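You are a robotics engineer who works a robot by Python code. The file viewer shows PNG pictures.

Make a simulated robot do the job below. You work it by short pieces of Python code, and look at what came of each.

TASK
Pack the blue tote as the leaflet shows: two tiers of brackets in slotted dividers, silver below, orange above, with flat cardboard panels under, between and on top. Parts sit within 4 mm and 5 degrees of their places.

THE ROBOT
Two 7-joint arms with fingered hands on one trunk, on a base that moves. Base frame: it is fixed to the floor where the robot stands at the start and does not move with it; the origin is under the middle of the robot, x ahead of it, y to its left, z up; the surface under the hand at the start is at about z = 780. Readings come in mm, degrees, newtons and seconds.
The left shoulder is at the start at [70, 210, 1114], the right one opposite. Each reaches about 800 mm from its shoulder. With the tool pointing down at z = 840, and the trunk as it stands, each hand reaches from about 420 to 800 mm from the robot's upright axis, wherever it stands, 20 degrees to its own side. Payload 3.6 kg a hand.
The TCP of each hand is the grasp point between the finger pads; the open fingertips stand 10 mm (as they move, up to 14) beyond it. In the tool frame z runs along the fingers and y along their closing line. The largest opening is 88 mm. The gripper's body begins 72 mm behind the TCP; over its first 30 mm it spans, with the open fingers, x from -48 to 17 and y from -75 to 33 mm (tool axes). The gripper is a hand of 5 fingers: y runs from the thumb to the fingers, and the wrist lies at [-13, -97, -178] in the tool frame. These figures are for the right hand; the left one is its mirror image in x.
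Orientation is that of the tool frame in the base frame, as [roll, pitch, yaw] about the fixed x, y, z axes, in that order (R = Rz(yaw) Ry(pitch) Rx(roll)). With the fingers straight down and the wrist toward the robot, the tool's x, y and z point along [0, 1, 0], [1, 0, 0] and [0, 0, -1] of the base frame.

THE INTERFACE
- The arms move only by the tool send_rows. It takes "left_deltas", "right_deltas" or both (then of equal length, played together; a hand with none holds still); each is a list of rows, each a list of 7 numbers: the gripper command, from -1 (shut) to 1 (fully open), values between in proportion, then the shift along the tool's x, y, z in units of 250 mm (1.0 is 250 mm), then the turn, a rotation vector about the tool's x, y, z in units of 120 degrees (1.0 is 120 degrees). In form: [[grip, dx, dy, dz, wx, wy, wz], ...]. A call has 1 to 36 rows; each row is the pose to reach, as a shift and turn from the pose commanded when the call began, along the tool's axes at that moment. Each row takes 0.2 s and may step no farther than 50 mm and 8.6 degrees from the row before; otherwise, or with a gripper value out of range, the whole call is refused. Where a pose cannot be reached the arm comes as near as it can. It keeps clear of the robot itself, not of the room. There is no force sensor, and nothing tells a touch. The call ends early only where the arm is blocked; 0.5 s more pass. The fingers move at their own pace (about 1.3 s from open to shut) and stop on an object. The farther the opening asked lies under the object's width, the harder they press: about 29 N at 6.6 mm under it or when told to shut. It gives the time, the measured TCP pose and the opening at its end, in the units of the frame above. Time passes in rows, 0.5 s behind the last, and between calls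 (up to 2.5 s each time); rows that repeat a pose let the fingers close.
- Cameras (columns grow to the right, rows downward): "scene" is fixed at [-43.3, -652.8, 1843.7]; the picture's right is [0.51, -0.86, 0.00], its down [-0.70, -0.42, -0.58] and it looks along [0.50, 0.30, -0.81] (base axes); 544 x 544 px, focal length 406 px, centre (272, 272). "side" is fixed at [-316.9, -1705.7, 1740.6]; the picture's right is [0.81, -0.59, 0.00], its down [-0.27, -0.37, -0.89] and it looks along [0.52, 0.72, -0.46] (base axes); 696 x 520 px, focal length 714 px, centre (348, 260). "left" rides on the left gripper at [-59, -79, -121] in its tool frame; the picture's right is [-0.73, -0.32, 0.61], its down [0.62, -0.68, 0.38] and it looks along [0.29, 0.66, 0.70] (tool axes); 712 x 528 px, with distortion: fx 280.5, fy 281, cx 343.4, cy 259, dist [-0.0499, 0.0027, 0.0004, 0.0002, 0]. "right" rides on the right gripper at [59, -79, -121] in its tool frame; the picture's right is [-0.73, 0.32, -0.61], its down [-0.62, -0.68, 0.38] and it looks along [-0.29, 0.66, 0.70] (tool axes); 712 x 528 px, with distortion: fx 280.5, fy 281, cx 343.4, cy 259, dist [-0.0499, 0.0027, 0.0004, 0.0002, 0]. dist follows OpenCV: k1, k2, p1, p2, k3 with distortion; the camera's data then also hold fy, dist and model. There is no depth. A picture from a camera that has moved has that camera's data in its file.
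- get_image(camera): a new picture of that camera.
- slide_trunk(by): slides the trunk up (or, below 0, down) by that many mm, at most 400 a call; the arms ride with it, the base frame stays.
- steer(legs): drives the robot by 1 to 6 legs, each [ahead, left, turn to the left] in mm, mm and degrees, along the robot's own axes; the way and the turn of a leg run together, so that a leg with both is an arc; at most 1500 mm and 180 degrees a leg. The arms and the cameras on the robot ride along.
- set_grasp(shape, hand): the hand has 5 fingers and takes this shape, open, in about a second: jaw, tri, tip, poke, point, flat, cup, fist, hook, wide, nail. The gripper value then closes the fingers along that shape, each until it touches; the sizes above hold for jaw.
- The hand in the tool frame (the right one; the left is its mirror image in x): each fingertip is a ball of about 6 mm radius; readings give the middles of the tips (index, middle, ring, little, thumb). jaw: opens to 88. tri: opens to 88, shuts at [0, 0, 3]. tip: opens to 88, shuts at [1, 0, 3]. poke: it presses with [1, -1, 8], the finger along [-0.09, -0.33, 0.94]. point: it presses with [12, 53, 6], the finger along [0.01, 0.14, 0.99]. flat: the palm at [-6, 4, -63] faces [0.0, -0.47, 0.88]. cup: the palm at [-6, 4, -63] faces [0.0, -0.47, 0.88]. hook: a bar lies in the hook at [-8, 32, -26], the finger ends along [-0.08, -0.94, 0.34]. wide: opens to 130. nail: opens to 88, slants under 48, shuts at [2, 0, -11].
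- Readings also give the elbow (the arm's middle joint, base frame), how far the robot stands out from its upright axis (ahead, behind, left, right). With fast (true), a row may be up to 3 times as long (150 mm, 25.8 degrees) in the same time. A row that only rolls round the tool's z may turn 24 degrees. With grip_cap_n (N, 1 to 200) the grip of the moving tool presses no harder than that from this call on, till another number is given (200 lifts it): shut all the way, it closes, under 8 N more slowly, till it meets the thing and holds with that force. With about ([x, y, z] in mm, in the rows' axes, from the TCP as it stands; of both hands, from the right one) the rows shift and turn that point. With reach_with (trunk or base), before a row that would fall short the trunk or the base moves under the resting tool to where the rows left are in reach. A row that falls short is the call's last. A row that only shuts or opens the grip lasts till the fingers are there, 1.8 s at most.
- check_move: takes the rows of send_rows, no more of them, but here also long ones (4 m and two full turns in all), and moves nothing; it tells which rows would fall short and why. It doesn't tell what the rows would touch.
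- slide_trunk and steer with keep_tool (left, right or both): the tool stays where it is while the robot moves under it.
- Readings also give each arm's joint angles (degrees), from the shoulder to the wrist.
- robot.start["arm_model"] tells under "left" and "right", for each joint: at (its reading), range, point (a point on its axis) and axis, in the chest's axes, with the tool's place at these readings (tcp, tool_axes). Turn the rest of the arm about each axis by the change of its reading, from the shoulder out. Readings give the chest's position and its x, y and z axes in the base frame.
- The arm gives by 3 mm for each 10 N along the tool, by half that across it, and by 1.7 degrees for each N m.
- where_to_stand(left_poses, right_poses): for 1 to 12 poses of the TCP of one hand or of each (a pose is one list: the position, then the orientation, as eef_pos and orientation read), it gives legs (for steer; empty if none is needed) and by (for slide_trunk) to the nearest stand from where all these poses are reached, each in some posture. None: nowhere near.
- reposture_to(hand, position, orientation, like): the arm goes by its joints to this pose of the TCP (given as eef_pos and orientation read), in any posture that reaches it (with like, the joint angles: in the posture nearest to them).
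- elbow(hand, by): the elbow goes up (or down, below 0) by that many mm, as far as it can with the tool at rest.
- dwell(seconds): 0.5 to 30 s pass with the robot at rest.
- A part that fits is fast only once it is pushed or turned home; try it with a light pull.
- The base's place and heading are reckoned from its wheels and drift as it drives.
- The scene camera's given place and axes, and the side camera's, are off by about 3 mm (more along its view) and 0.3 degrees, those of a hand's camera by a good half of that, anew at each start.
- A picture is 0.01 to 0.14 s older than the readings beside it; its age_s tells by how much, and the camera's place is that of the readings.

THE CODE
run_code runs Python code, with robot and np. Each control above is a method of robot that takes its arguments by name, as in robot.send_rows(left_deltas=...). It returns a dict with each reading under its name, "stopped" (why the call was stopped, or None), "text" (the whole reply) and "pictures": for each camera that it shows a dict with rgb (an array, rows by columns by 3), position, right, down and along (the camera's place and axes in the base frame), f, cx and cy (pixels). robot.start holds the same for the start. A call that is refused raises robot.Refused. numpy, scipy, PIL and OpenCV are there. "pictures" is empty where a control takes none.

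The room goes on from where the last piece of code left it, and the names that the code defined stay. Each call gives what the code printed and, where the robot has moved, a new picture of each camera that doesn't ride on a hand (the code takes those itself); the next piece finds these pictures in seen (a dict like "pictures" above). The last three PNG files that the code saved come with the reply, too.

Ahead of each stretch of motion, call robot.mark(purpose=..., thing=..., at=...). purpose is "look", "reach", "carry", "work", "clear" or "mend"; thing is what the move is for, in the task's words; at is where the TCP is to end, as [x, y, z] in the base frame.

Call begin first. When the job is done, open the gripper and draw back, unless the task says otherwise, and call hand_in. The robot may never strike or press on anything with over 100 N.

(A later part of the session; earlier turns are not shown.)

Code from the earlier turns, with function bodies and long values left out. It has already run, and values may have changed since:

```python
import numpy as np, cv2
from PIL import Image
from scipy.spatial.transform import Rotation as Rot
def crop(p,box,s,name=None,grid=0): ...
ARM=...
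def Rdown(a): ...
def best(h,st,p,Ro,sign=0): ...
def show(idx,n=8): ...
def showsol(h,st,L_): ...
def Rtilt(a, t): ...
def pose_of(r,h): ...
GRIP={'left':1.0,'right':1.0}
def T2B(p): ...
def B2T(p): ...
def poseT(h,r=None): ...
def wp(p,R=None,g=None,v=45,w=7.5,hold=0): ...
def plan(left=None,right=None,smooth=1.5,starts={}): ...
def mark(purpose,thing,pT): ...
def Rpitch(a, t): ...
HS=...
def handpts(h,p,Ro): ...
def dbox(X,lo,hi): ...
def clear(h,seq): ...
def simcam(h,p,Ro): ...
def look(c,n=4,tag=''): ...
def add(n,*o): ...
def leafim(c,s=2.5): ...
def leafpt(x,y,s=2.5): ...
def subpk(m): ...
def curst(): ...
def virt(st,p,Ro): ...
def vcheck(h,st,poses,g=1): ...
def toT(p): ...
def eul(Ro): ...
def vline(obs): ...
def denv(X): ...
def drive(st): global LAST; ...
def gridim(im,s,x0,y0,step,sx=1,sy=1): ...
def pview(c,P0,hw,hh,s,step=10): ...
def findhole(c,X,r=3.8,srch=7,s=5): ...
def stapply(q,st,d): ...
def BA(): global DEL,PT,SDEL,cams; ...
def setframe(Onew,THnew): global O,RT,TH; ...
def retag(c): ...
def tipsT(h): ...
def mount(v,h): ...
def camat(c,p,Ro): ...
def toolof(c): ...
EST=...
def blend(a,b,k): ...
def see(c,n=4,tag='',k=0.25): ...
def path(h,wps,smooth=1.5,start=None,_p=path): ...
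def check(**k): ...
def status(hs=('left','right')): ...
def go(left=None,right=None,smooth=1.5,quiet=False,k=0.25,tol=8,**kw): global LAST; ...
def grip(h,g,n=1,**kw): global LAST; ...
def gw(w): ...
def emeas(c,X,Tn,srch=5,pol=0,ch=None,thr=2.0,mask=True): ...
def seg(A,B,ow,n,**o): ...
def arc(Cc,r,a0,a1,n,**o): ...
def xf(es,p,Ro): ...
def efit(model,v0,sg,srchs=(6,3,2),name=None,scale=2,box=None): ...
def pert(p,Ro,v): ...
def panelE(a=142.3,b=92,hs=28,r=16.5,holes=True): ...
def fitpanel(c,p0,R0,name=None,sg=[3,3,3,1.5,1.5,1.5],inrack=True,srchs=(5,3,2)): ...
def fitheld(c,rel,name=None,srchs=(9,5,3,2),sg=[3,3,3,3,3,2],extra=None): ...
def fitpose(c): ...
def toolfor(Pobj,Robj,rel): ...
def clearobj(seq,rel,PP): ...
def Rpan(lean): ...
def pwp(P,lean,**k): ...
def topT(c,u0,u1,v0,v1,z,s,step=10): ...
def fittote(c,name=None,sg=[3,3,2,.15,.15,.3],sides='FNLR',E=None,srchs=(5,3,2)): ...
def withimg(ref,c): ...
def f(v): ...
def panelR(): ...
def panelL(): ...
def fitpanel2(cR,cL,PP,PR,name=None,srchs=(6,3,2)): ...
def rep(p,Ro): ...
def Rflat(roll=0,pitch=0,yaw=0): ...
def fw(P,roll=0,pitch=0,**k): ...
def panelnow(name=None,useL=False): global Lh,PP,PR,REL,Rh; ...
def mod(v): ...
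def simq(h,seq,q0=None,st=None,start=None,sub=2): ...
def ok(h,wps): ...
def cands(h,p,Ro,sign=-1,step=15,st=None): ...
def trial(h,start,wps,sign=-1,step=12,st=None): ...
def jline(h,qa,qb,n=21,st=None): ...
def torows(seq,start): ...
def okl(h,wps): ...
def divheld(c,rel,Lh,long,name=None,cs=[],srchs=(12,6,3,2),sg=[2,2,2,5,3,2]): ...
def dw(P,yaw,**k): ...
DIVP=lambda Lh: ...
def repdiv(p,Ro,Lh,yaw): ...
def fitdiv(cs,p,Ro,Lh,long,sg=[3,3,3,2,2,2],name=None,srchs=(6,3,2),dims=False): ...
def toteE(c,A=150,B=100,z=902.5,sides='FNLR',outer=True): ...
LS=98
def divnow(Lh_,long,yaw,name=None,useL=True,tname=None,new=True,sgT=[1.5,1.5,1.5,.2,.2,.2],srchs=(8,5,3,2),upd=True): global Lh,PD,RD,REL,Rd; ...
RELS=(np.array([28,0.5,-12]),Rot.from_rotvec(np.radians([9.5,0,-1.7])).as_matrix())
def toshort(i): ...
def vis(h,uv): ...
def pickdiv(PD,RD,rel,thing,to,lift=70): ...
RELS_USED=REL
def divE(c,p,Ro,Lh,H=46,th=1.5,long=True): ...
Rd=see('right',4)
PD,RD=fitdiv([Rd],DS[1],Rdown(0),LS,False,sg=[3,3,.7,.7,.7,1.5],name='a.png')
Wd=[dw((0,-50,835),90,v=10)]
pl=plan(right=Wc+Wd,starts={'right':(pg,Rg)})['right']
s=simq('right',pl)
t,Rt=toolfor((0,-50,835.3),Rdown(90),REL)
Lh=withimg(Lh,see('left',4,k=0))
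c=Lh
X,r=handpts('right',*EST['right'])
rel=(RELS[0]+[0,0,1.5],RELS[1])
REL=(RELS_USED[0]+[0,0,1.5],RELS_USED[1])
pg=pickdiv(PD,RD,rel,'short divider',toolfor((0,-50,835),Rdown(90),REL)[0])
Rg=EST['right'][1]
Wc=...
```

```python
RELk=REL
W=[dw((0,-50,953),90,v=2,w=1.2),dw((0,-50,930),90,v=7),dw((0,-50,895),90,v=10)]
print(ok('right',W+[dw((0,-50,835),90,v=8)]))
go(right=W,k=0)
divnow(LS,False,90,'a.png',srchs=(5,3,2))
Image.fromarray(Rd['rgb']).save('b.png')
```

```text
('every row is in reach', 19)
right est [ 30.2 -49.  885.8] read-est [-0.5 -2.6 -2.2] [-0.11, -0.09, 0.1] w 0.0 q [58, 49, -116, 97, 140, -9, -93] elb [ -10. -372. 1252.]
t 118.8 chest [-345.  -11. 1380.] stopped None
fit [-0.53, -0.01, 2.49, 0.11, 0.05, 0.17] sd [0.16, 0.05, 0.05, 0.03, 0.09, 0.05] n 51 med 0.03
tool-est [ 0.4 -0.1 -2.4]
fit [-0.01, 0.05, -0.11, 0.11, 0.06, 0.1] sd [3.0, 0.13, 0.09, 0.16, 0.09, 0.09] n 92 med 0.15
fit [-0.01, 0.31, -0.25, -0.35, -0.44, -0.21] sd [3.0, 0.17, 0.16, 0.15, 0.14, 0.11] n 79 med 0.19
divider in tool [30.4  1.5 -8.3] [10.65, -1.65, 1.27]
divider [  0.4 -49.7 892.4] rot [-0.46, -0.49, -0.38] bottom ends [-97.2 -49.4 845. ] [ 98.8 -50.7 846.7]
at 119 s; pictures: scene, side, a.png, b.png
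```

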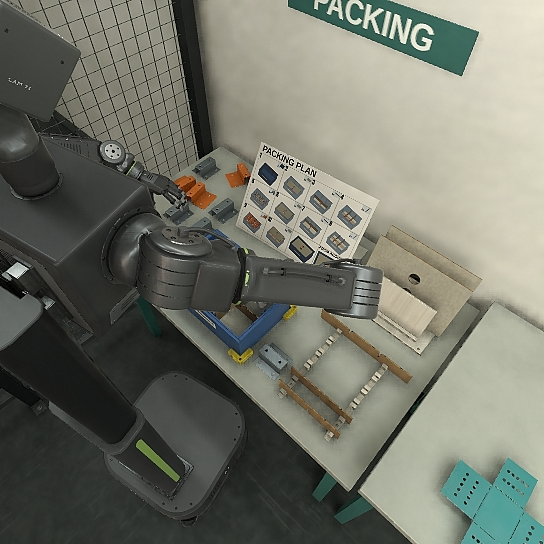

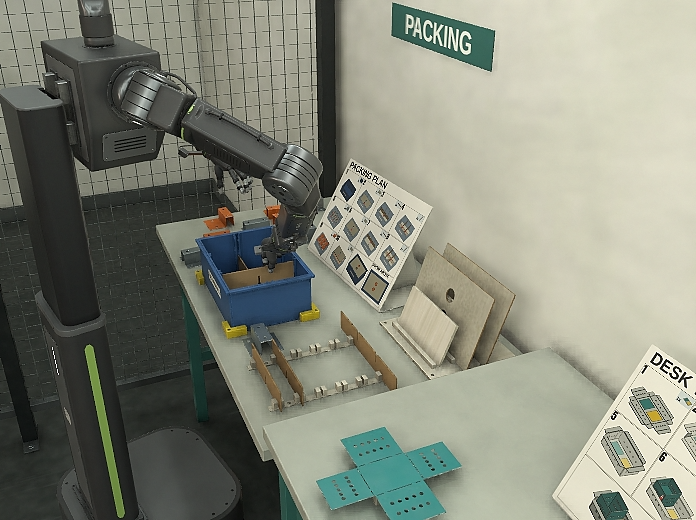

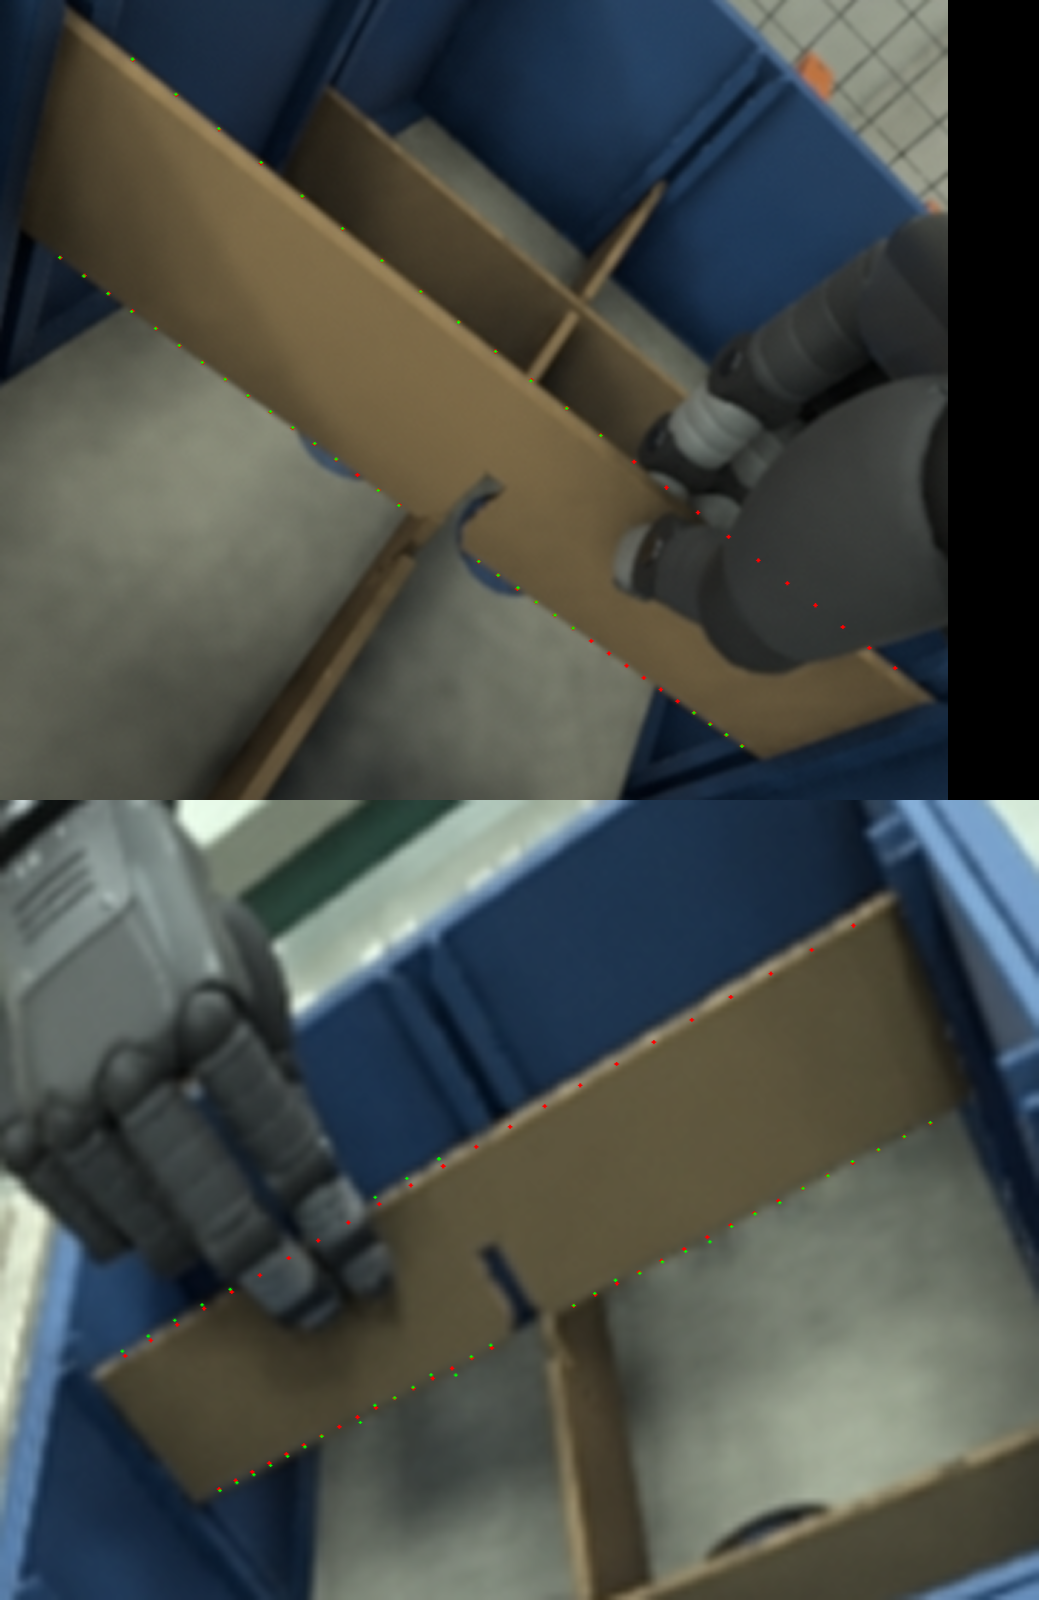

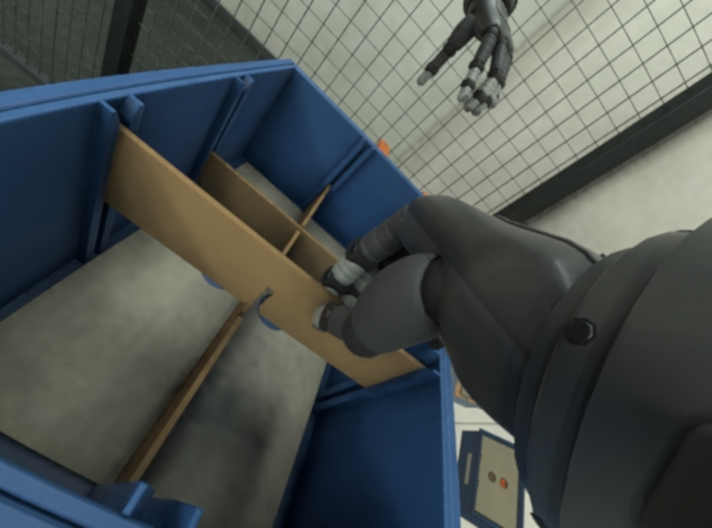

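```python
go(right=[dw((0,-50,880),90,v=7,w=1),dw((0,-50,845),90,v=10),dw((0,-50,835.3),90,v=5)],k=0)
Rd=see('right',4,k=0); Lh=withimg(Lh,see('left',4,k=0)); Rd=fittote(Rd,sg=[1.5,1.5,2,.2,.2,.2]); print(toolof(Rd)[0]-EST['right'][0])
crop(Rd,(60,90,460,420),3,'a.png'); crop(Lh,(330,20,570,220),5,'b.png')
```

```text
right est [ 30.1 -49.2 826.1] read-est [-0.1 -2.6  1.5] [-0.27, -0.03, 0.39] w 0.0 q [43, 44, -102, 83, 140, -16, -102] elb [ -35. -357. 1201.]
t 120.9 chest [-345.  -11. 1380.] stopped None
fit [-0.39, -0.08, -1.66, 0.18, 0.01, 0.01] sd [0.63, 0.08, 0.4, 0.17, 0.07, 0.19] n 33 med 0.09
[ 0.4 -0.2  1.8]
at 121 s; pictures: scene, side, a.png, b.png
```

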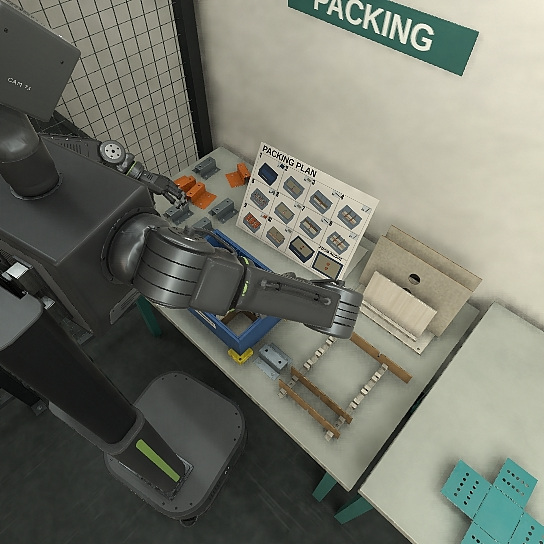

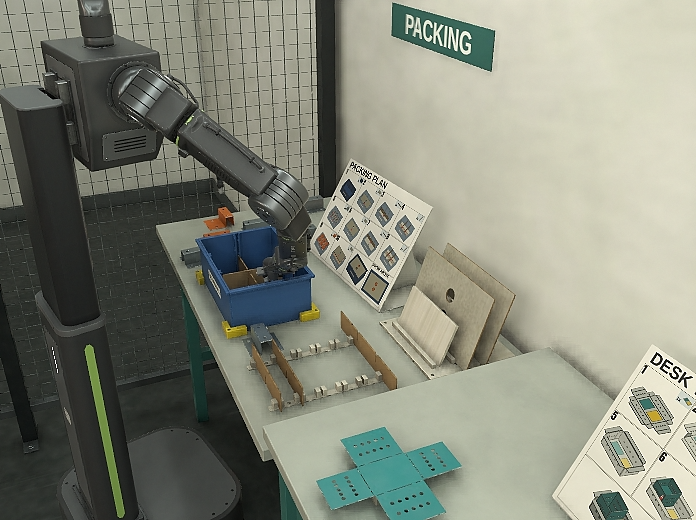

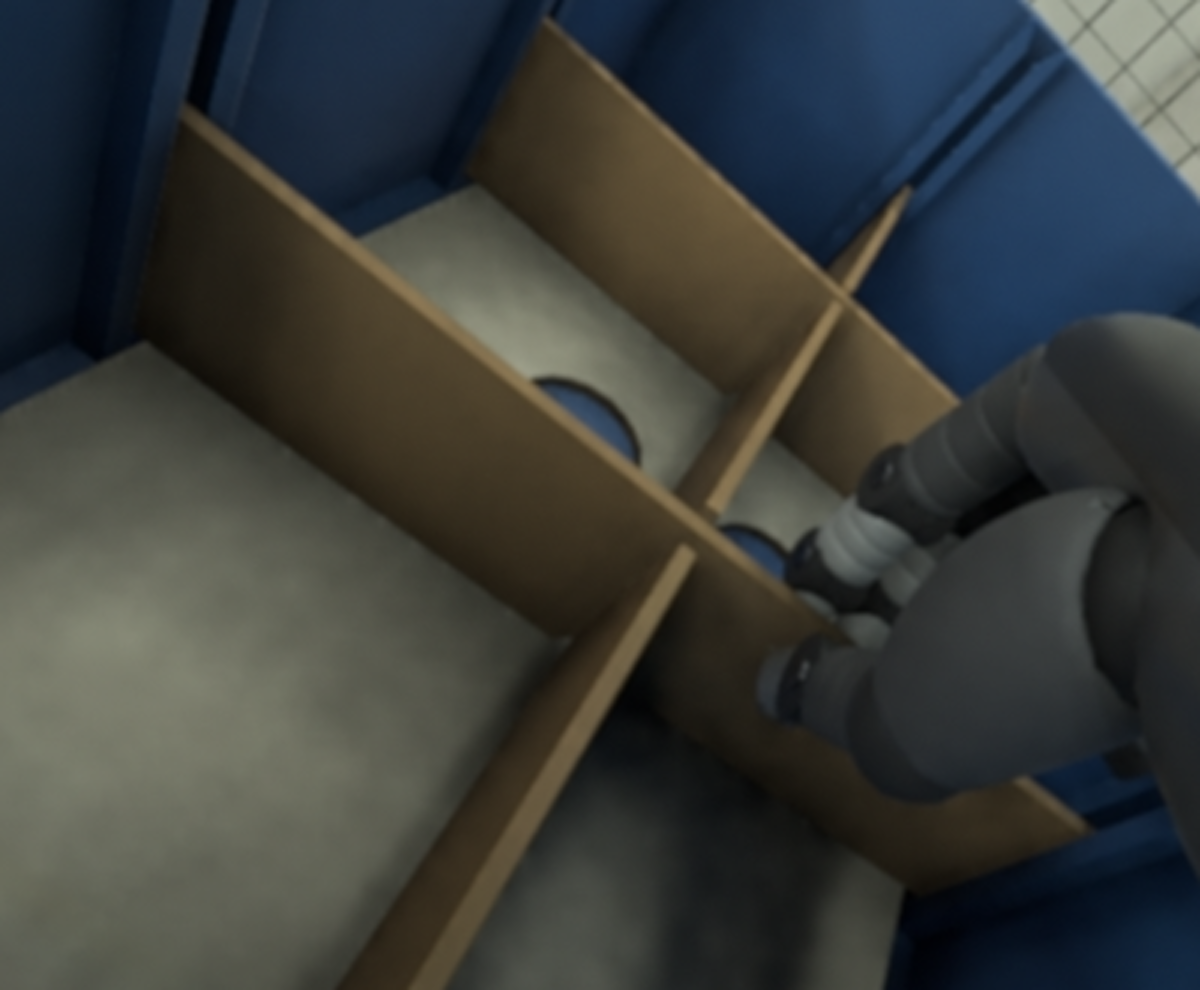

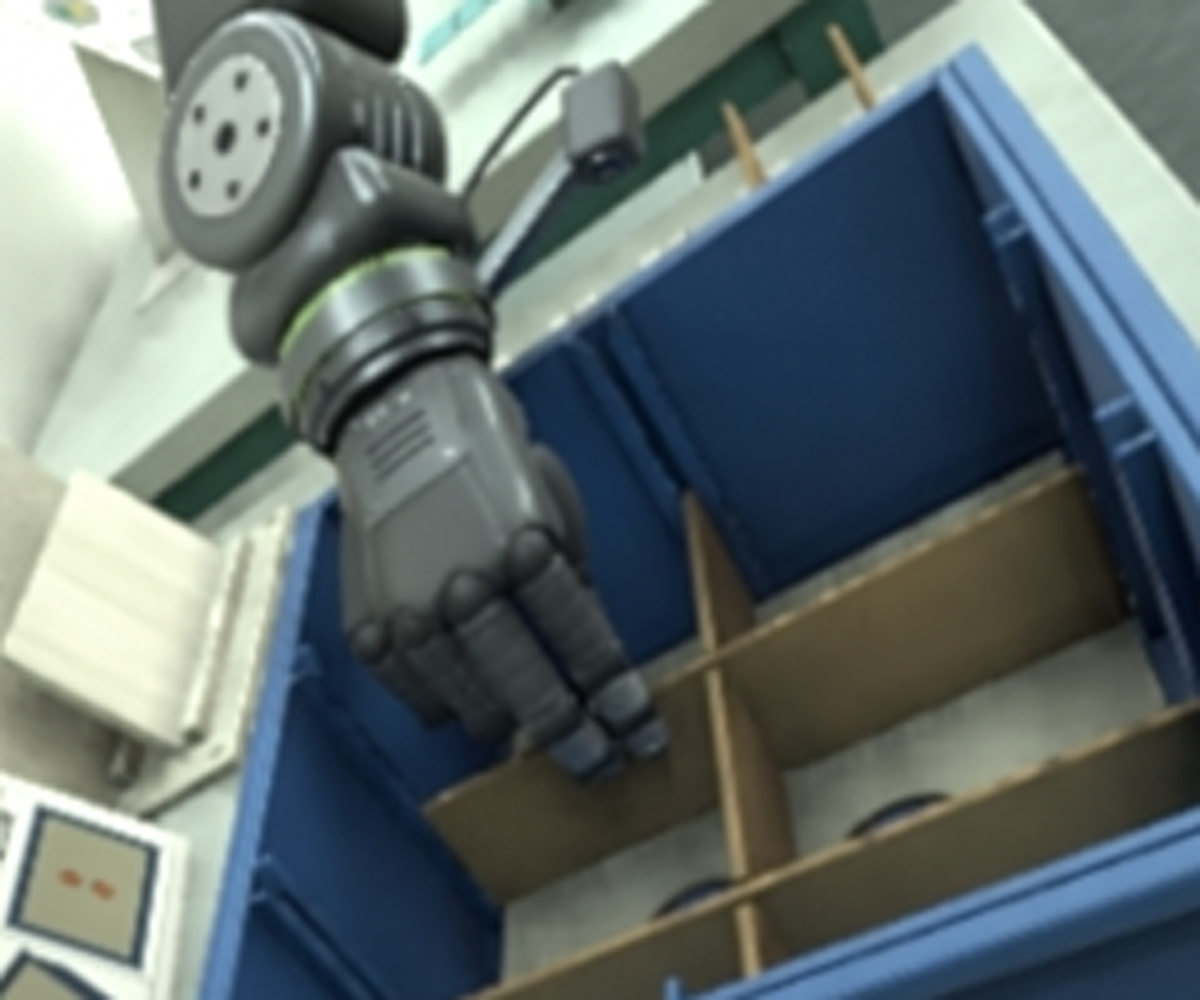

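```python
BR=dict(SA=(-93.5,275,6),SB=(128,281,0),SC=(245,290,0),SD=(127,399,0),SE=(354,506,0),SF=(-50,-227,90))
st=curst(); print(st)
for h,a,pt in (('right',90,0),('left',-90,0),('left',-90,-12)):
    for u in (-51,41):
        for v in (101,0,-101):
            o=[best(h,st,np.array([u,v,z]),Rpitch(a,pt),s) for z in (814,950) for s in (-1,1)]
            print(h,pt,u,v,[int(m) for q,m in o],[None if q is None else np.round(q).astype(int).tolist() for q,m in o[:2]])
for h,a in (('right',96),('left',-84)):
    for pt in (0,-12):
        o=[best(h,st,np.array([-93.5,275,z]),Rpitch(a,pt),s) for z in (806,950) for s in (-1,1)]; print('SA',h,pt,[int(m) for q,m in o],[None if q is None else np.round(q).astype(int).tolist() for q,m in o[:2]])
p0,R0=EST['right']
W1=[wp(p0+[0,0,-1.5],R0,v=2),wp(p0+[0,0,-1.5],R0,g=gw(24),hold=2),wp(p0+[0,0,25],v=14),wp(p0+[0,0,110],v=35)]
W2=[wp([-10,-150,965],Rpitch(50,5),g=gw(44)),wp([-50,-232,935],Rdown(0),g=gw(48)),wp([-50,-229,858],v=25)]
print(ok('right',W1+W2)); pl=plan(right=W1+W2)['right']; print(clear('right',pl[5:]),clear('right',[(np.array([-50,-227,804]),Rdown(0),1)]))
s=simq('right',pl); print([np.round(a[0]).astype(int).tolist() for a in s[::3]], max(a[2] for a in s))
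```

```text
(np.float64(-345.36528725004956), np.float64(-10.871664146249524), np.float64(12.500115442568308), np.float64(1380.4))
right 0 -51 101 [45, 21, 31, 17] [[30, 22, -88, 85, 38, -31, -6], [9, 16, -57, 85, -143, 44, 145]]
right 0 -51 0 [49, 31, 20, 18] [[28, 39, -89, 95, 42, -25, -12], [2, 31, -51, 95, -133, 42, 136]]
right 0 -51 -101 [45, 45, 17, 17] [[25, 53, -89, 98, 61, -16, -35], [-1, 47, -52, 98, -116, 33, 125]]
right 0 41 101 [41, 36, 45, 17] [[42, 19, -93, 69, 69, -25, -29], [24, 15, -61, 69, -124, 41, 135]]
right 0 41 0 [57, 42, 35, 22] [[38, 35, -90, 80, 76, -24, -41], [20, 31, -61, 80, -114, 39, 129]]
right 0 41 -101 [56, 56, 31, 31] [[36, 48, -90, 84, 98, -21, -67], [36, 48, -90, 84, -82, 21, 113]]
left 0 -51 101 [49, 49, 31, 31] [[40, 32, -97, 84, 84, -31, -63], [40, 32, -97, 84, -96, 31, 117]]
left 0 -51 0 [41, 40, 35, 21] [[32, 18, -88, 80, 65, -38, -49], [32, 18, -88, 80, -115, 38, 131]]
left 0 -51 -101 [25, 25, 31, 16] [[32, 2, -92, 68, 59, -37, -39], [32, 2, -92, 68, -121, 37, 141]]
left 0 41 101 [42, 42, 41, 41] [[46, 20, -95, 62, 104, -38, -81], [46, 20, -95, 62, -76, 38, 99]]
left 0 41 0 [30, 30, 41, 31] [[41, 7, -90, 57, 89, -39, -69], [41, 7, -90, 57, -91, 39, 111]]
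left 0 41 -101 [-1, -1, 25, 25] [None, None]
left -12 -51 101 [43, 33, 29, 18] [[45, 28, -104, 88, 62, -37, -36], [33, 29, -86, 88, -123, 47, 135]]
left -12 -51 0 [36, 27, 31, 9] [[41, 13, -100, 81, 54, -43, -27], [30, 14, -85, 81, -132, 51, 144]]
left -12 -51 -101 [-1, -1, 22, 8] [None, None]
left -12 41 101 [40, 40, 34, 28] [[49, 17, -99, 66, 83, -41, -58], [49, 17, -99, 66, -97, 41, 122]]
left -12 41 0 [26, 26, 33, 20] [[43, 3, -93, 58, 71, -45, -50], [43, 3, -93, 58, -109, 45, 130]]
left -12 41 -101 [-1, -1, -1, -1] [None, None]
SA right 0 [-1, -1, -1, -1] [None, None]
SA right -12 [-1, -1, -1, -1] [None, None]
SA left 0 [48, 48, 31, 31] [[33, 53, -89, 83, 112, -33, -99], [33, 53, -89, 83, -68, 33, 81]]
SA left -12 [47, 47, 25, 25] [[41, 52, -99, 90, 81, -30, -64], [41, 52, -99, 90, -99, 30, 116]]
('every row is in reach', 24)
{'leaf': (207, 0, 6), 'table': (66, 18, 4), 'fence': (642, 0, 4), 'wall': (402, 1, 14), 'tote': (23, 0, 8), 'div': (15, 18, 4), 'tab2': (307, 18, 8)} {'leaf': (263, 0, 3), 'table': (12, 0, 4), 'fence': (798, 0, 15), 'wall': (493, 0, 4), 'tote': (9, 0, 15), 'div': (-7, 0, 4), 'tab2': (304, 0, 10)}
[[42, 44, -100, 82, 141, -17, -102], [43, 45, -101, 83, 140, -16, -101], [61, 51, -117, 100, 137, -9, -88], [81, 57, -141, 118, 140, 12, -78], [82, 68, -147, 130, 152, 32, -85], [73, 72, -145, 134, 152, 50, -74], [64, 71, -142, 135, 155, 67, -60], [55, 63, -139, 125, 157, 72, -47]] 0.2949279270571488
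at 121 s; pictures: scene, side
```

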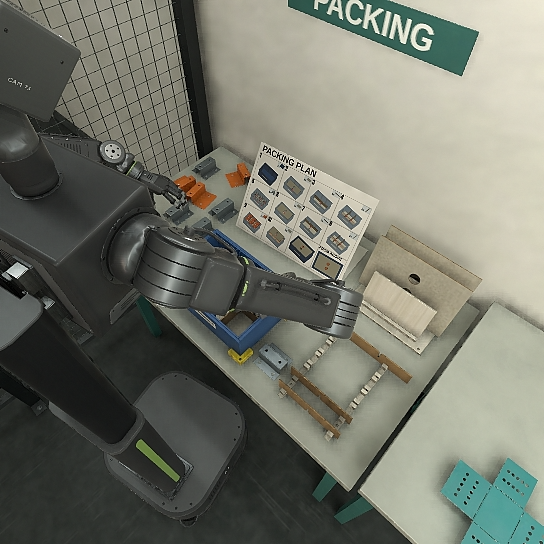

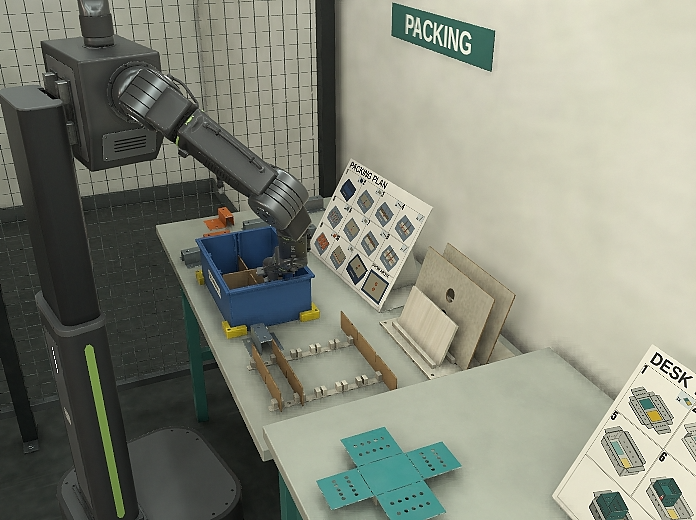

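```python
mark('clear','short divider',p0+[0,0,110])
go(right=W1,k=0,quiet=True)
Rq=fittote(see('right',3,k=0),sg=[2,2,2,.2,.2,.2]); EST['right']=toolof(Rq)
mark('reach','silver bracket',[-50,-227,806])
W2=[wp([-10,-150,965],Rpitch(50,0),g=gw(44)),wp([-50,-232,935],Rpitch(0,-8),g=gw(46)),wp([-50,-229,858],v=25)]
go(right=W2)
Rd=see('right',4)
Image.fromarray(Rd['rgb']).save('a.png'); Image.fromarray(Rq['rgb']).save('b.png')
Image.fromarray(topT(Rd,-110,10,-290,-170,816,8)).save('c.png')
```

```text
fit [0.83, 0.24, -1.53, 0.17, 0.12, -0.11] sd [0.15, 0.09, 0.07, 0.04, 0.13, 0.05] n 52 med 0.05
!!! t: 126.7
left_eef_pos: [538.0, 34.4, 980.8]
left_orientation: [165.3, -0.2, 15.3]
left_width: 87.6
left_shape: jaw
left_fingertips: [[-4.4, 49.1, 2.7], [8.5, 49.6, 3.0], [23.0, 50.2, 0.5], [36.0, 48.2, -16.2], [-0.1, -50.2, 0.9]]
left_joint angles: [34.8, 63.4, -66.5, 100.2, 116.0, -35.6, -73.9]
left_elbow: [289.1, 312.7, 1250.6]
right_eef_pos: [377.6, -412.5, 945.7]
right_orientation: [-176.0, -1.1, 98.5]
right_width: 45.4
right_shape: tri
right_fingertips: [[6.5, 28.7, 4.1], [-6.9, 27.6, 2.7], [-20.9, -5.9, -46.2], [-30.9, -7.6, -52.2], [-0.1, -28.8, 3.1]]
right_joint angles: [76.5, 71.4, -147.6, 135.4, 163.5, 54.4, -72.1]
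right_elbow: [286.5, -655.8, 1327.4]
right hand out of reach, approached as far as the arm can: row 12 (row 12: joint 3, 5 at its end (1 is at the shoulder); short by 12.0 mm and 7.0 degrees)
right joints allow a turn about the tool's z of: [0.0, -20.0]
trunk travel left (down, up): [-915.0, 25.0]
robot x, y, heading: [114.1, -156.8, -0.1]
stands out: [478.0, 267.0, 544.0, 570.0]
chest position: [114.4, -159.6, 1377.4]
chest axes: [[1.0, -0.004, -0.0016], [0.004, 1.0, 0.0001], [0.0016, -0.0001, 1.0]]
right est [ -50. -229.  858.] read-est [15.8 26.4 87.7] [1.82, -3.75, 21.05] w 45.4 q [76, 71, -148, 135, 164, 54, -72] elb [ -70. -460. 1327.]
t 126.7 chest [-346.  -13. 1377.] stopped None
Traceback (most recent call last):
  File "code80", line 7, in <module>
    go(right=W2)
    ~~^^^^^^^^^^
  File "code34", line 38, in go
    print('!!!',LAST['text']); status(pl.keys()); raise RuntimeError('stopped or short %s'%err)
                                                  ^^^^^^^^^^^^^^^^^^^^^^^^^^^^^^^^^^^^^^^^^^^^^
RuntimeError: stopped or short {'right': np.float64(92.92723287328121)}
at 127 s; pictures: scene, side
```

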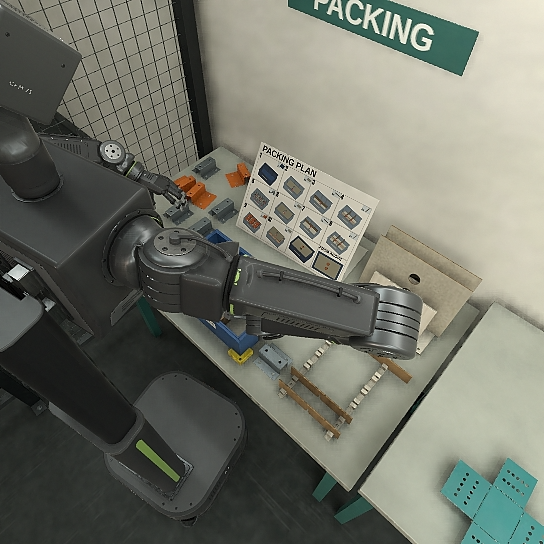

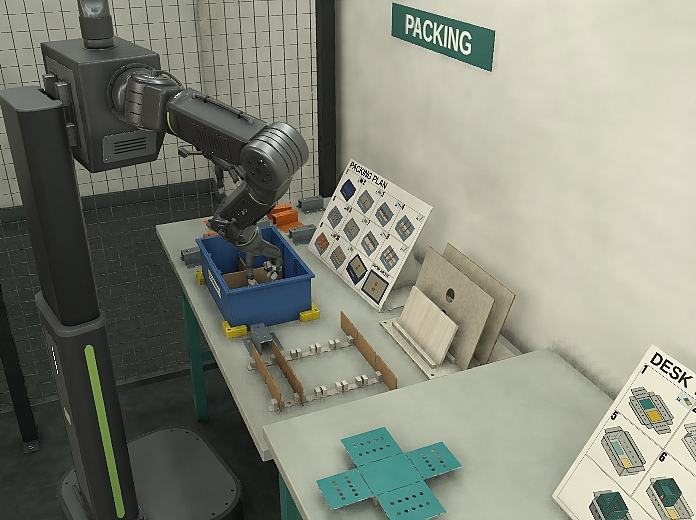

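```python
EST['right']=poseT('right'); GRIP['right']=gw(46); print(EST['right'][0],eul(EST['right'][1]))
for pt in (5,0,-4):
    W=[wp([-42,-228,915],Rpitch(8,pt+2),v=25),wp([-50,-229,858],Rpitch(0,pt),v=25),wp([-50,-227,806],v=15)]
    print(pt,ok('right',W)); pl=plan(right=W)['right']; print(clear('right',pl))
    s=simq('right',pl); print([np.round(a[0]).astype(int).tolist() for a in s[::2]], max(a[2] for a in s))
```

```text
[ -34.2 -202.6  945.7] [-176.0, -1.0999999999999952, 98.50000000000003]
5 ('every row is in reach', 10)
{'leaf': (263, 9, 3), 'table': (12, 9, 0), 'fence': (798, 8, 15), 'wall': (471, 0, 6), 'tote': (13, 9, 15), 'div': (-7, 7, 4), 'tab2': (304, 8, 10)}
[[74, 71, -147, 134, 160, 56, -69], [60, 67, -143, 129, 147, 71, -53], [51, 59, -140, 120, 150, 77, -43], [47, 53, -138, 113, 152, 77, -38], [44, 50, -137, 106, 152, 75, -36]] 0.2922644838455987
0 ('every row is in reach', 10)
{'leaf': (263, 8, 3), 'table': (14, 9, 4), 'fence': (798, 8, 15), 'wall': (471, 0, 6), 'tote': (10, 9, 15), 'div': (-7, 6, 4), 'tab2': (304, 9, 10)}
[[74, 71, -147, 134, 161, 56, -69], [62, 67, -143, 129, 153, 67, -54], [54, 59, -140, 121, 156, 72, -45], [50, 54, -138, 114, 157, 71, -40], [47, 51, -137, 107, 157, 70, -37]] 0.2705289984858584
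-4 ('every row is in reach', 10)
{'leaf': (263, 8, 3), 'table': (11, 9, 4), 'fence': (798, 8, 15), 'wall': (471, 0, 6), 'tote': (11, 9, 15), 'div': (-7, 6, 4), 'tab2': (304, 9, 10)}
[[75, 71, -147, 134, 162, 56, -70], [65, 67, -144, 129, 159, 64, -56], [57, 60, -140, 121, 161, 67, -47], [53, 55, -139, 114, 161, 67, -42], [49, 51, -138, 108, 161, 65, -39]] 0.26696553186298627
at 127 s; pictures: scene, side
```

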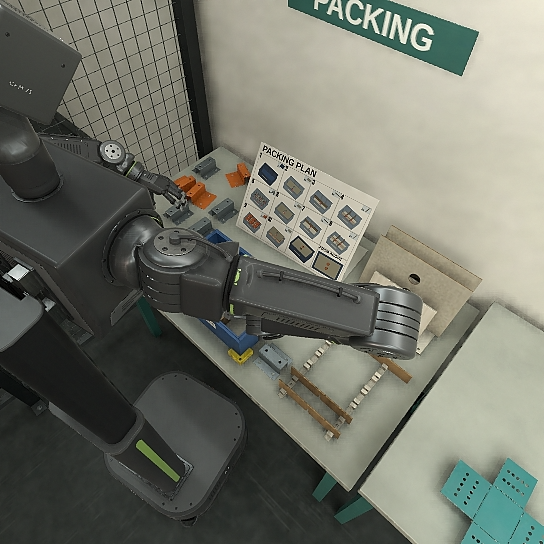

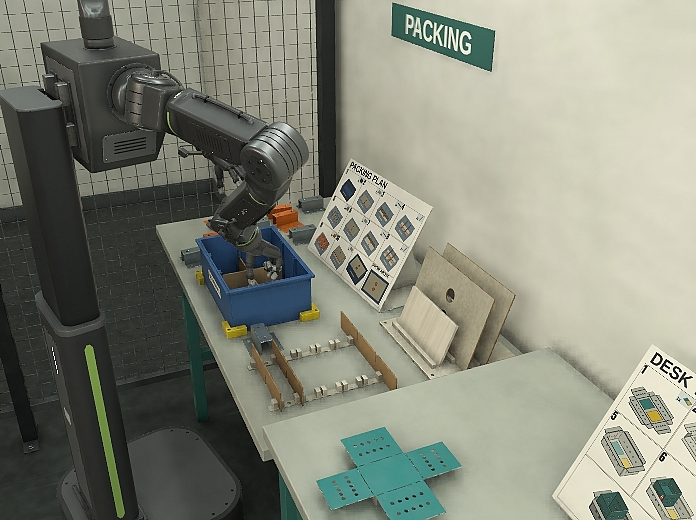

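```python
_go=go
def go(left=None,right=None,smooth=1.5,chk=True,**kw):
    if chk:
        pl=plan(left,right,smooth); a={}
        for h,s in pl.items():
            stp=max(1,int(np.ceil(len(s)/36))); a[h+'_deltas']=torows(s[::-1][::stp][::-1],EST[h])
        t=robot.check_move(**a)['text']
        if not t.startswith('every row is in reach'): print(t); raise RuntimeError('not in reach, nothing moved')
    return _go(left,right,smooth,**kw)
go(right=[wp([-42,-228,915],Rpitch(8,2),v=25),wp([-50,-229,858],Rpitch(0,0),v=25)],k=0.5)
Rd=see('right',4)
Image.fromarray(Rd['rgb']).save('a.png'); Image.fromarray(Rq['rgb']).save('b.png')
Image.fromarray(topT(Rd,-110,10,-290,-170,816,8)).save('c.png')
```

```text
right est [ -50. -229.  858.] read-est [ 1.7  0.7 -2. ] [-0.0, 0.4, 0.1] w 45.6 q [39, 63, -122, 118, 155, 68, -52] elb [ -91. -439. 1242.]
t 128.4 chest [-347.  -12. 1378.] stopped None
at 128 s; pictures: scene, side, a.png, b.png, c.png
```

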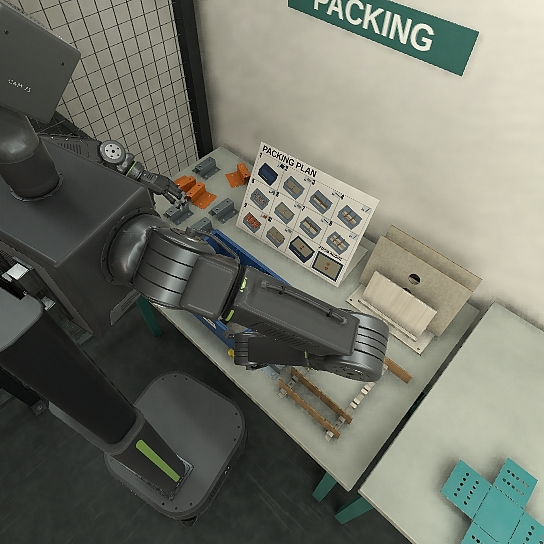

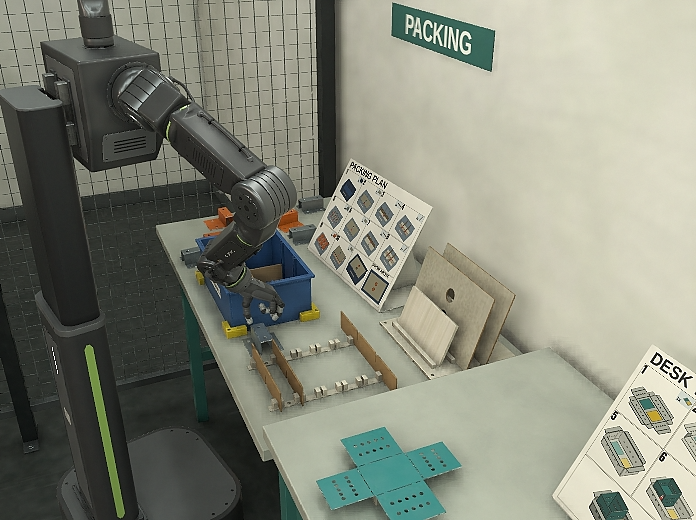

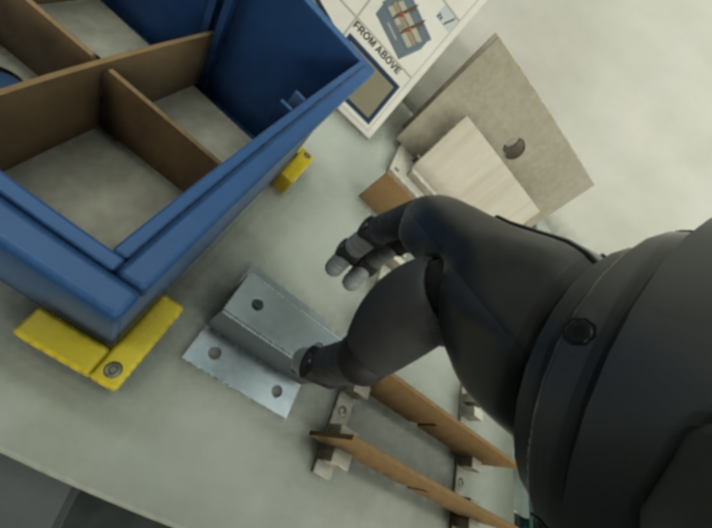

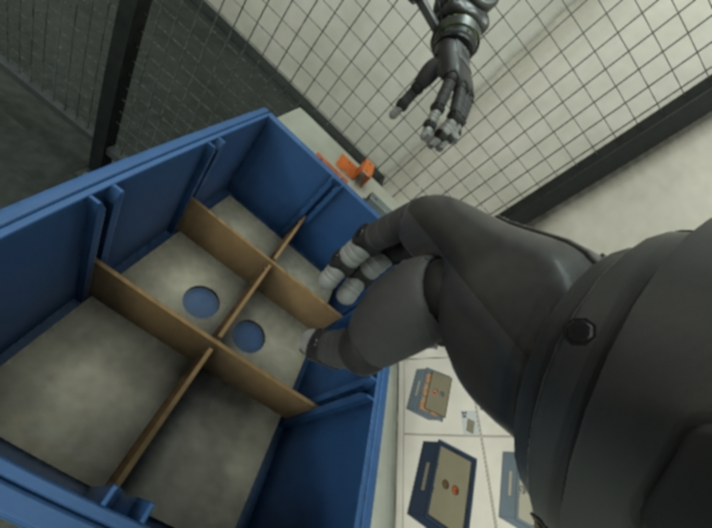

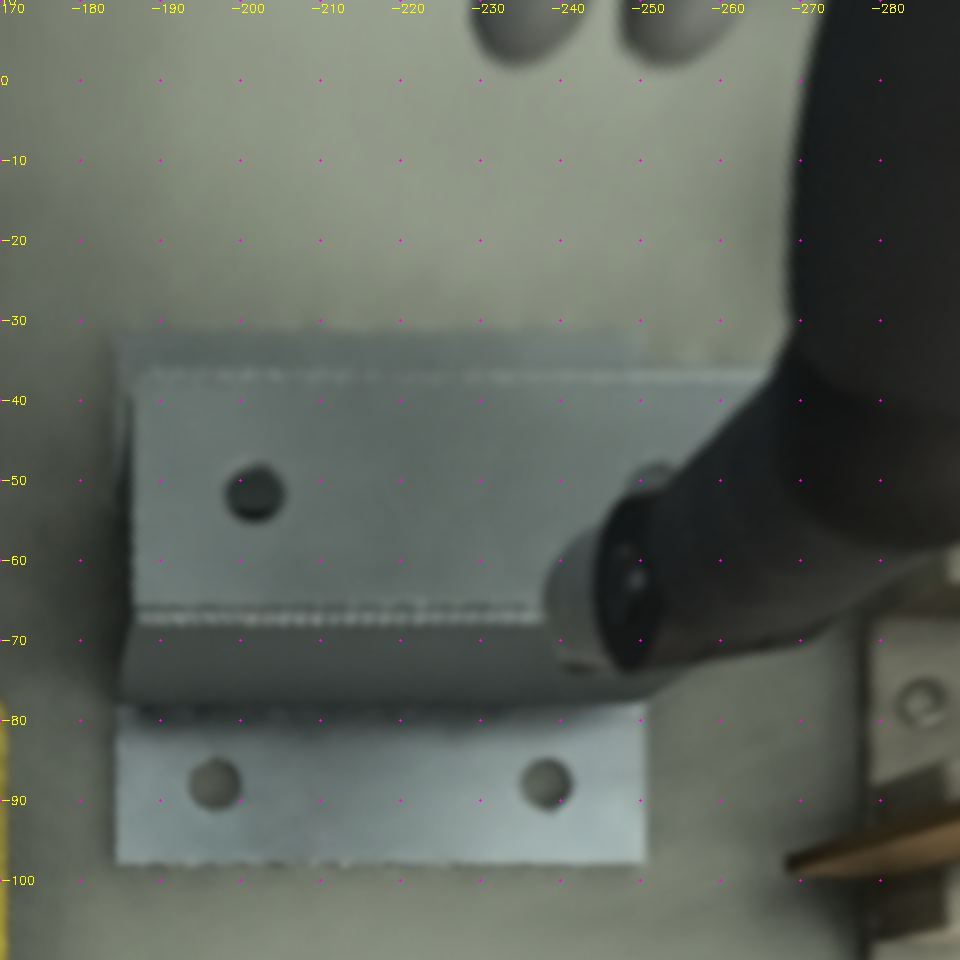

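```python
BD=dict(S=dict(L=40.,W=40.,r=15.3,H=33.5,hy=28.,hr=3.7))
def hidden(cp,X,r,H=35,L=40):
    t=np.linspace(.004,.5,120)[None,:,None]; P=X[:,None]+t*(cp-X[:,None])
    return ((np.abs(P[...,0])<L+.5)&(np.abs(P[...,1])<r+.8)&(P[...,2]>-.5)&(P[...,2]<H)).any(1)
def sub(e,k): return dict(X=e['X'][k],tg=e['tg'][k],ow=e['ow'][k],o=e['o'])
def silE(cp,d,d0):
    def mk(d):
        L,W,r,H,hy,hr=[d[k] for k in('L','W','r','H','hy','hr')]; T=[];F=[]; o=dict(thr=3.)
        for sx in(-1,1):
            T.append(arc((25*sx,0,0),hr,0,330,12,thr=3.)); T.append(seg((sx*L,-r+3,0),(sx*L,r-3,0),(sx,0,0),6,**o))
            for sy in(-1,1):
                F.append(arc((25*sx,sy*hy,H),hr,0,330,12,thr=3.))
                F.append(seg((sx*L,sy*(r+4),H+(1 if cp[0]*sx>L else 0)),(sx*L,sy*(W-3),H+(1 if cp[0]*sx>L else 0)),(sx,0,0),7,**o))
        for sy in(-1,1):
            z=H+(1 if cp[1]*sy>W else 0); F.append(seg((-L+3,sy*W,z),(L-3,sy*W,z),(0,sy,0),16,**o))
        return T,F
    T,F=mk(d); _,F0=mk(d0)
    F=[sub(e,~hidden(cp,e0['X'],d0['r'])) for e,e0 in zip(F,F0)]
    return T+[e for e in F if len(e['X'])]
def fitbr(cs,p,Ro,kind='S',sg=[3,3,1,.5,.5,3],name=None,srchs=(6,4,2.5,1.5),dims=None):
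    d0=BD[kind]; dims=dims or []; v=np.zeros(6+len(dims))
    def mod(v):
        pp,RR=pert(p,Ro,v); d=dict(d0); d.update({k:d0[k]+x for k,x in zip(dims,v[6:])})
        return [(c,xf((silE if kind=='S' else oraE)(Ro.T@(c['position']-p),d,d0),pp,RR)) for c in cs]
    v=efit(mod,v,list(sg)+[1.5]*len(dims),name=name,srchs=srchs)
    return pert(p,Ro,v)
def repbr(p,Ro,yaw): print('bracket',np.round(p,1),'rot',np.round(np.degrees(Rot.from_matrix(Ro@Rdown(yaw).T).as_rotvec()),2).tolist())
PB,RB=fitbr([Rd],np.array([-51.4,-226.8,816]),Rdown(0),name='a.png',dims=['L','W','H','hy','hr']); repbr(PB,RB,0)
```

```text
fit [0.01, 0.03, -0.38, -0.39, -0.35, -0.02, -0.01, 0.15, -0.01, 0.5, 0.07] sd [0.39, 0.2, 0.66, 0.24, 0.36, 0.11, 0.17, 0.18, 0.52, 0.17, 0.06] n 93 med 0.18
bracket [ -51.4 -226.8  815.6] rot [-0.39, -0.35, -0.02]
at 128 s; pictures: a.png
```

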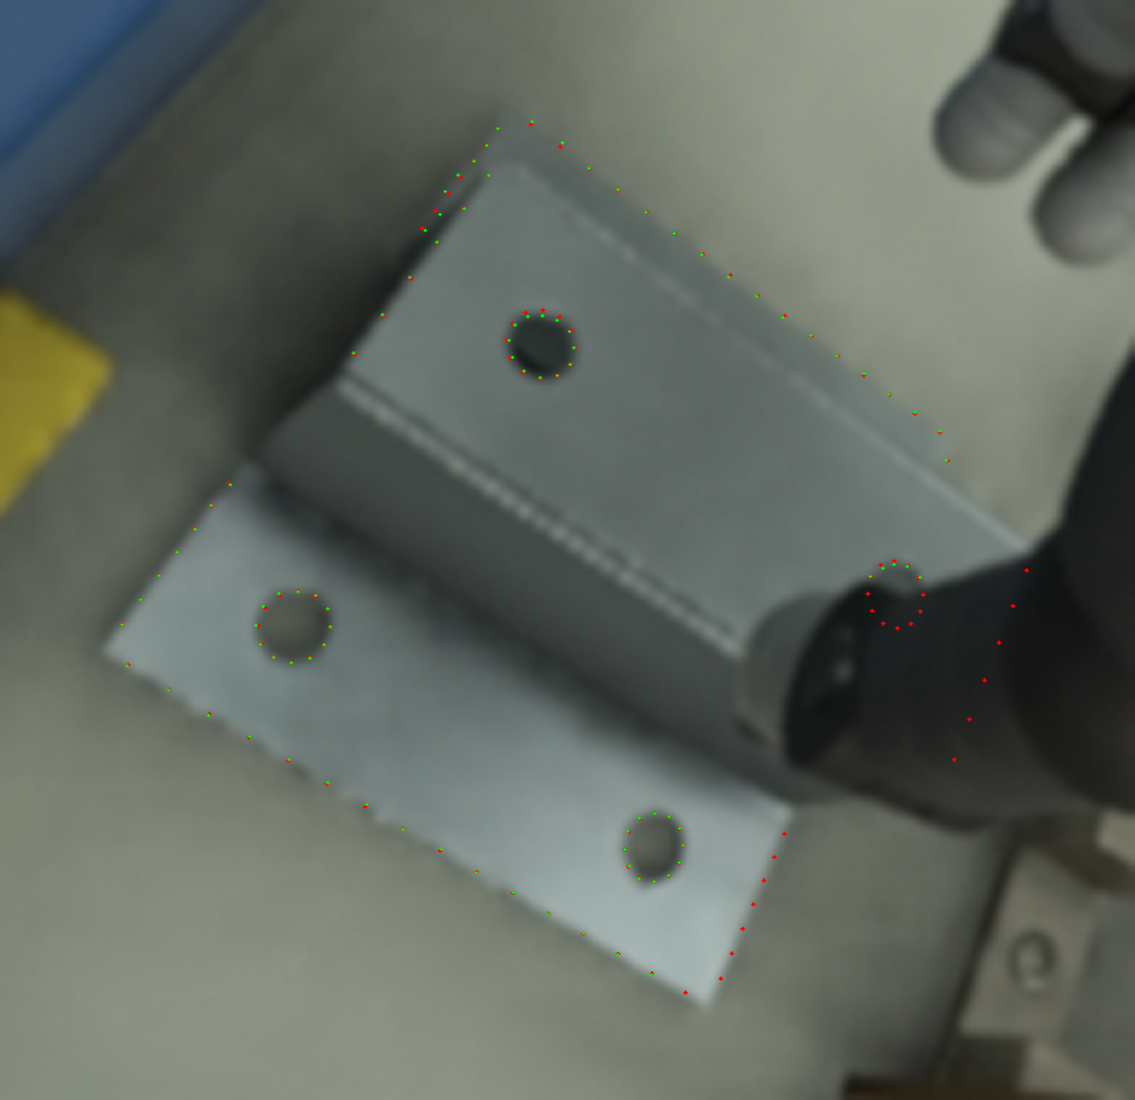

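```python
BD['S']['hy']=28.5
RB=Rdown(0); PB=np.array([-51.4,-226.8,815.8])
RELB={'right':(np.array([2.,0,-12]),np.eye(3))}
def bw(h,P,yaw,**k): return wp(*toolfor(P,Rdown(yaw),RELB[h]),**k)
BRP=np.array([(a,b,35) for a in np.linspace(-40,40,9) for b in np.linspace(-40,40,9)])
pg,Rg=toolfor(PB,RB,RELB['right'])
Wa=[wp(pg+[0,0,24],Rg,g=gw(42),v=14),wp(pg,v=10)]
Wc=[wp(pg+[0,0,20],Rg,v=12),wp(pg+[3,-3,75],v=28),wp([-15,-238,945],Rpitch(18,3),v=35),wp([-5,-140,965],Rdown(62)),wp([-45,80,955],Rdown(90)),bw('right',(-51,101,925),90,v=25),bw('right',(-51,101,880),90,v=20)]
print(ok('right',Wa+Wc)); pl=plan(right=Wa+Wc)['right']; print(clear('right',pl),clearobj(pl[8:],RELB['right'],BRP))
s=simq('right',pl); print([np.round(a[0]).astype(int).tolist() for a in s[::3]], max(a[2] for a in s))
print(EST['left'][0],[np.round(x) for x in tipsT('left')])
```

```text
('right hand would fall short: row 17, 18, 19, 20, 21, 22, 23, 24, 25, 26 (row 17: joint 3, 5 at its end (1 is at the shoulder); short by 9.0 mm and 4.0', 28)
{'leaf': (261, 27, 6), 'table': (17, 4, 4), 'fence': (492, 25, 4), 'wall': (442, 16, 8), 'tote': (-7, 25, 3), 'div': (-7, 2, 4), 'tab2': (302, 4, 10)} {'leaf': (255, 19), 'table': (63, 19), 'fence': (509, 17), 'wall': (452, 8), 'tote': (9, 16), 'div': (17, 0), 'tab2': (304, 2)}
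[[39, 62, -122, 117, 155, 68, -51], [36, 57, -121, 109, 154, 66, -47], [36, 58, -122, 111, 154, 66, -48], [45, 71, -123, 126, 154, 63, -59], [56, 82, -124, 132, 156, 43, -81], [81, 73, -144, 131, 164, 32, -95], [86, 54, -147, 129, 164, 29, -94], [89, 20, -147, 120, 164, 29, -79], [84, 5, -147, 106, 164, 25, -73], [77, 4, -147, 97, 164, 24, -75]] 12.035371453868107
[ 25.7 268.4 981.1] [array([ 44., 224., 990.]), array([ 55., 230., 990.]), array([ 68., 236., 993.]), array([  77.,  248., 1009.]), array([  2., 311., 967.])]
at 128 s; pictures: scene, side
```

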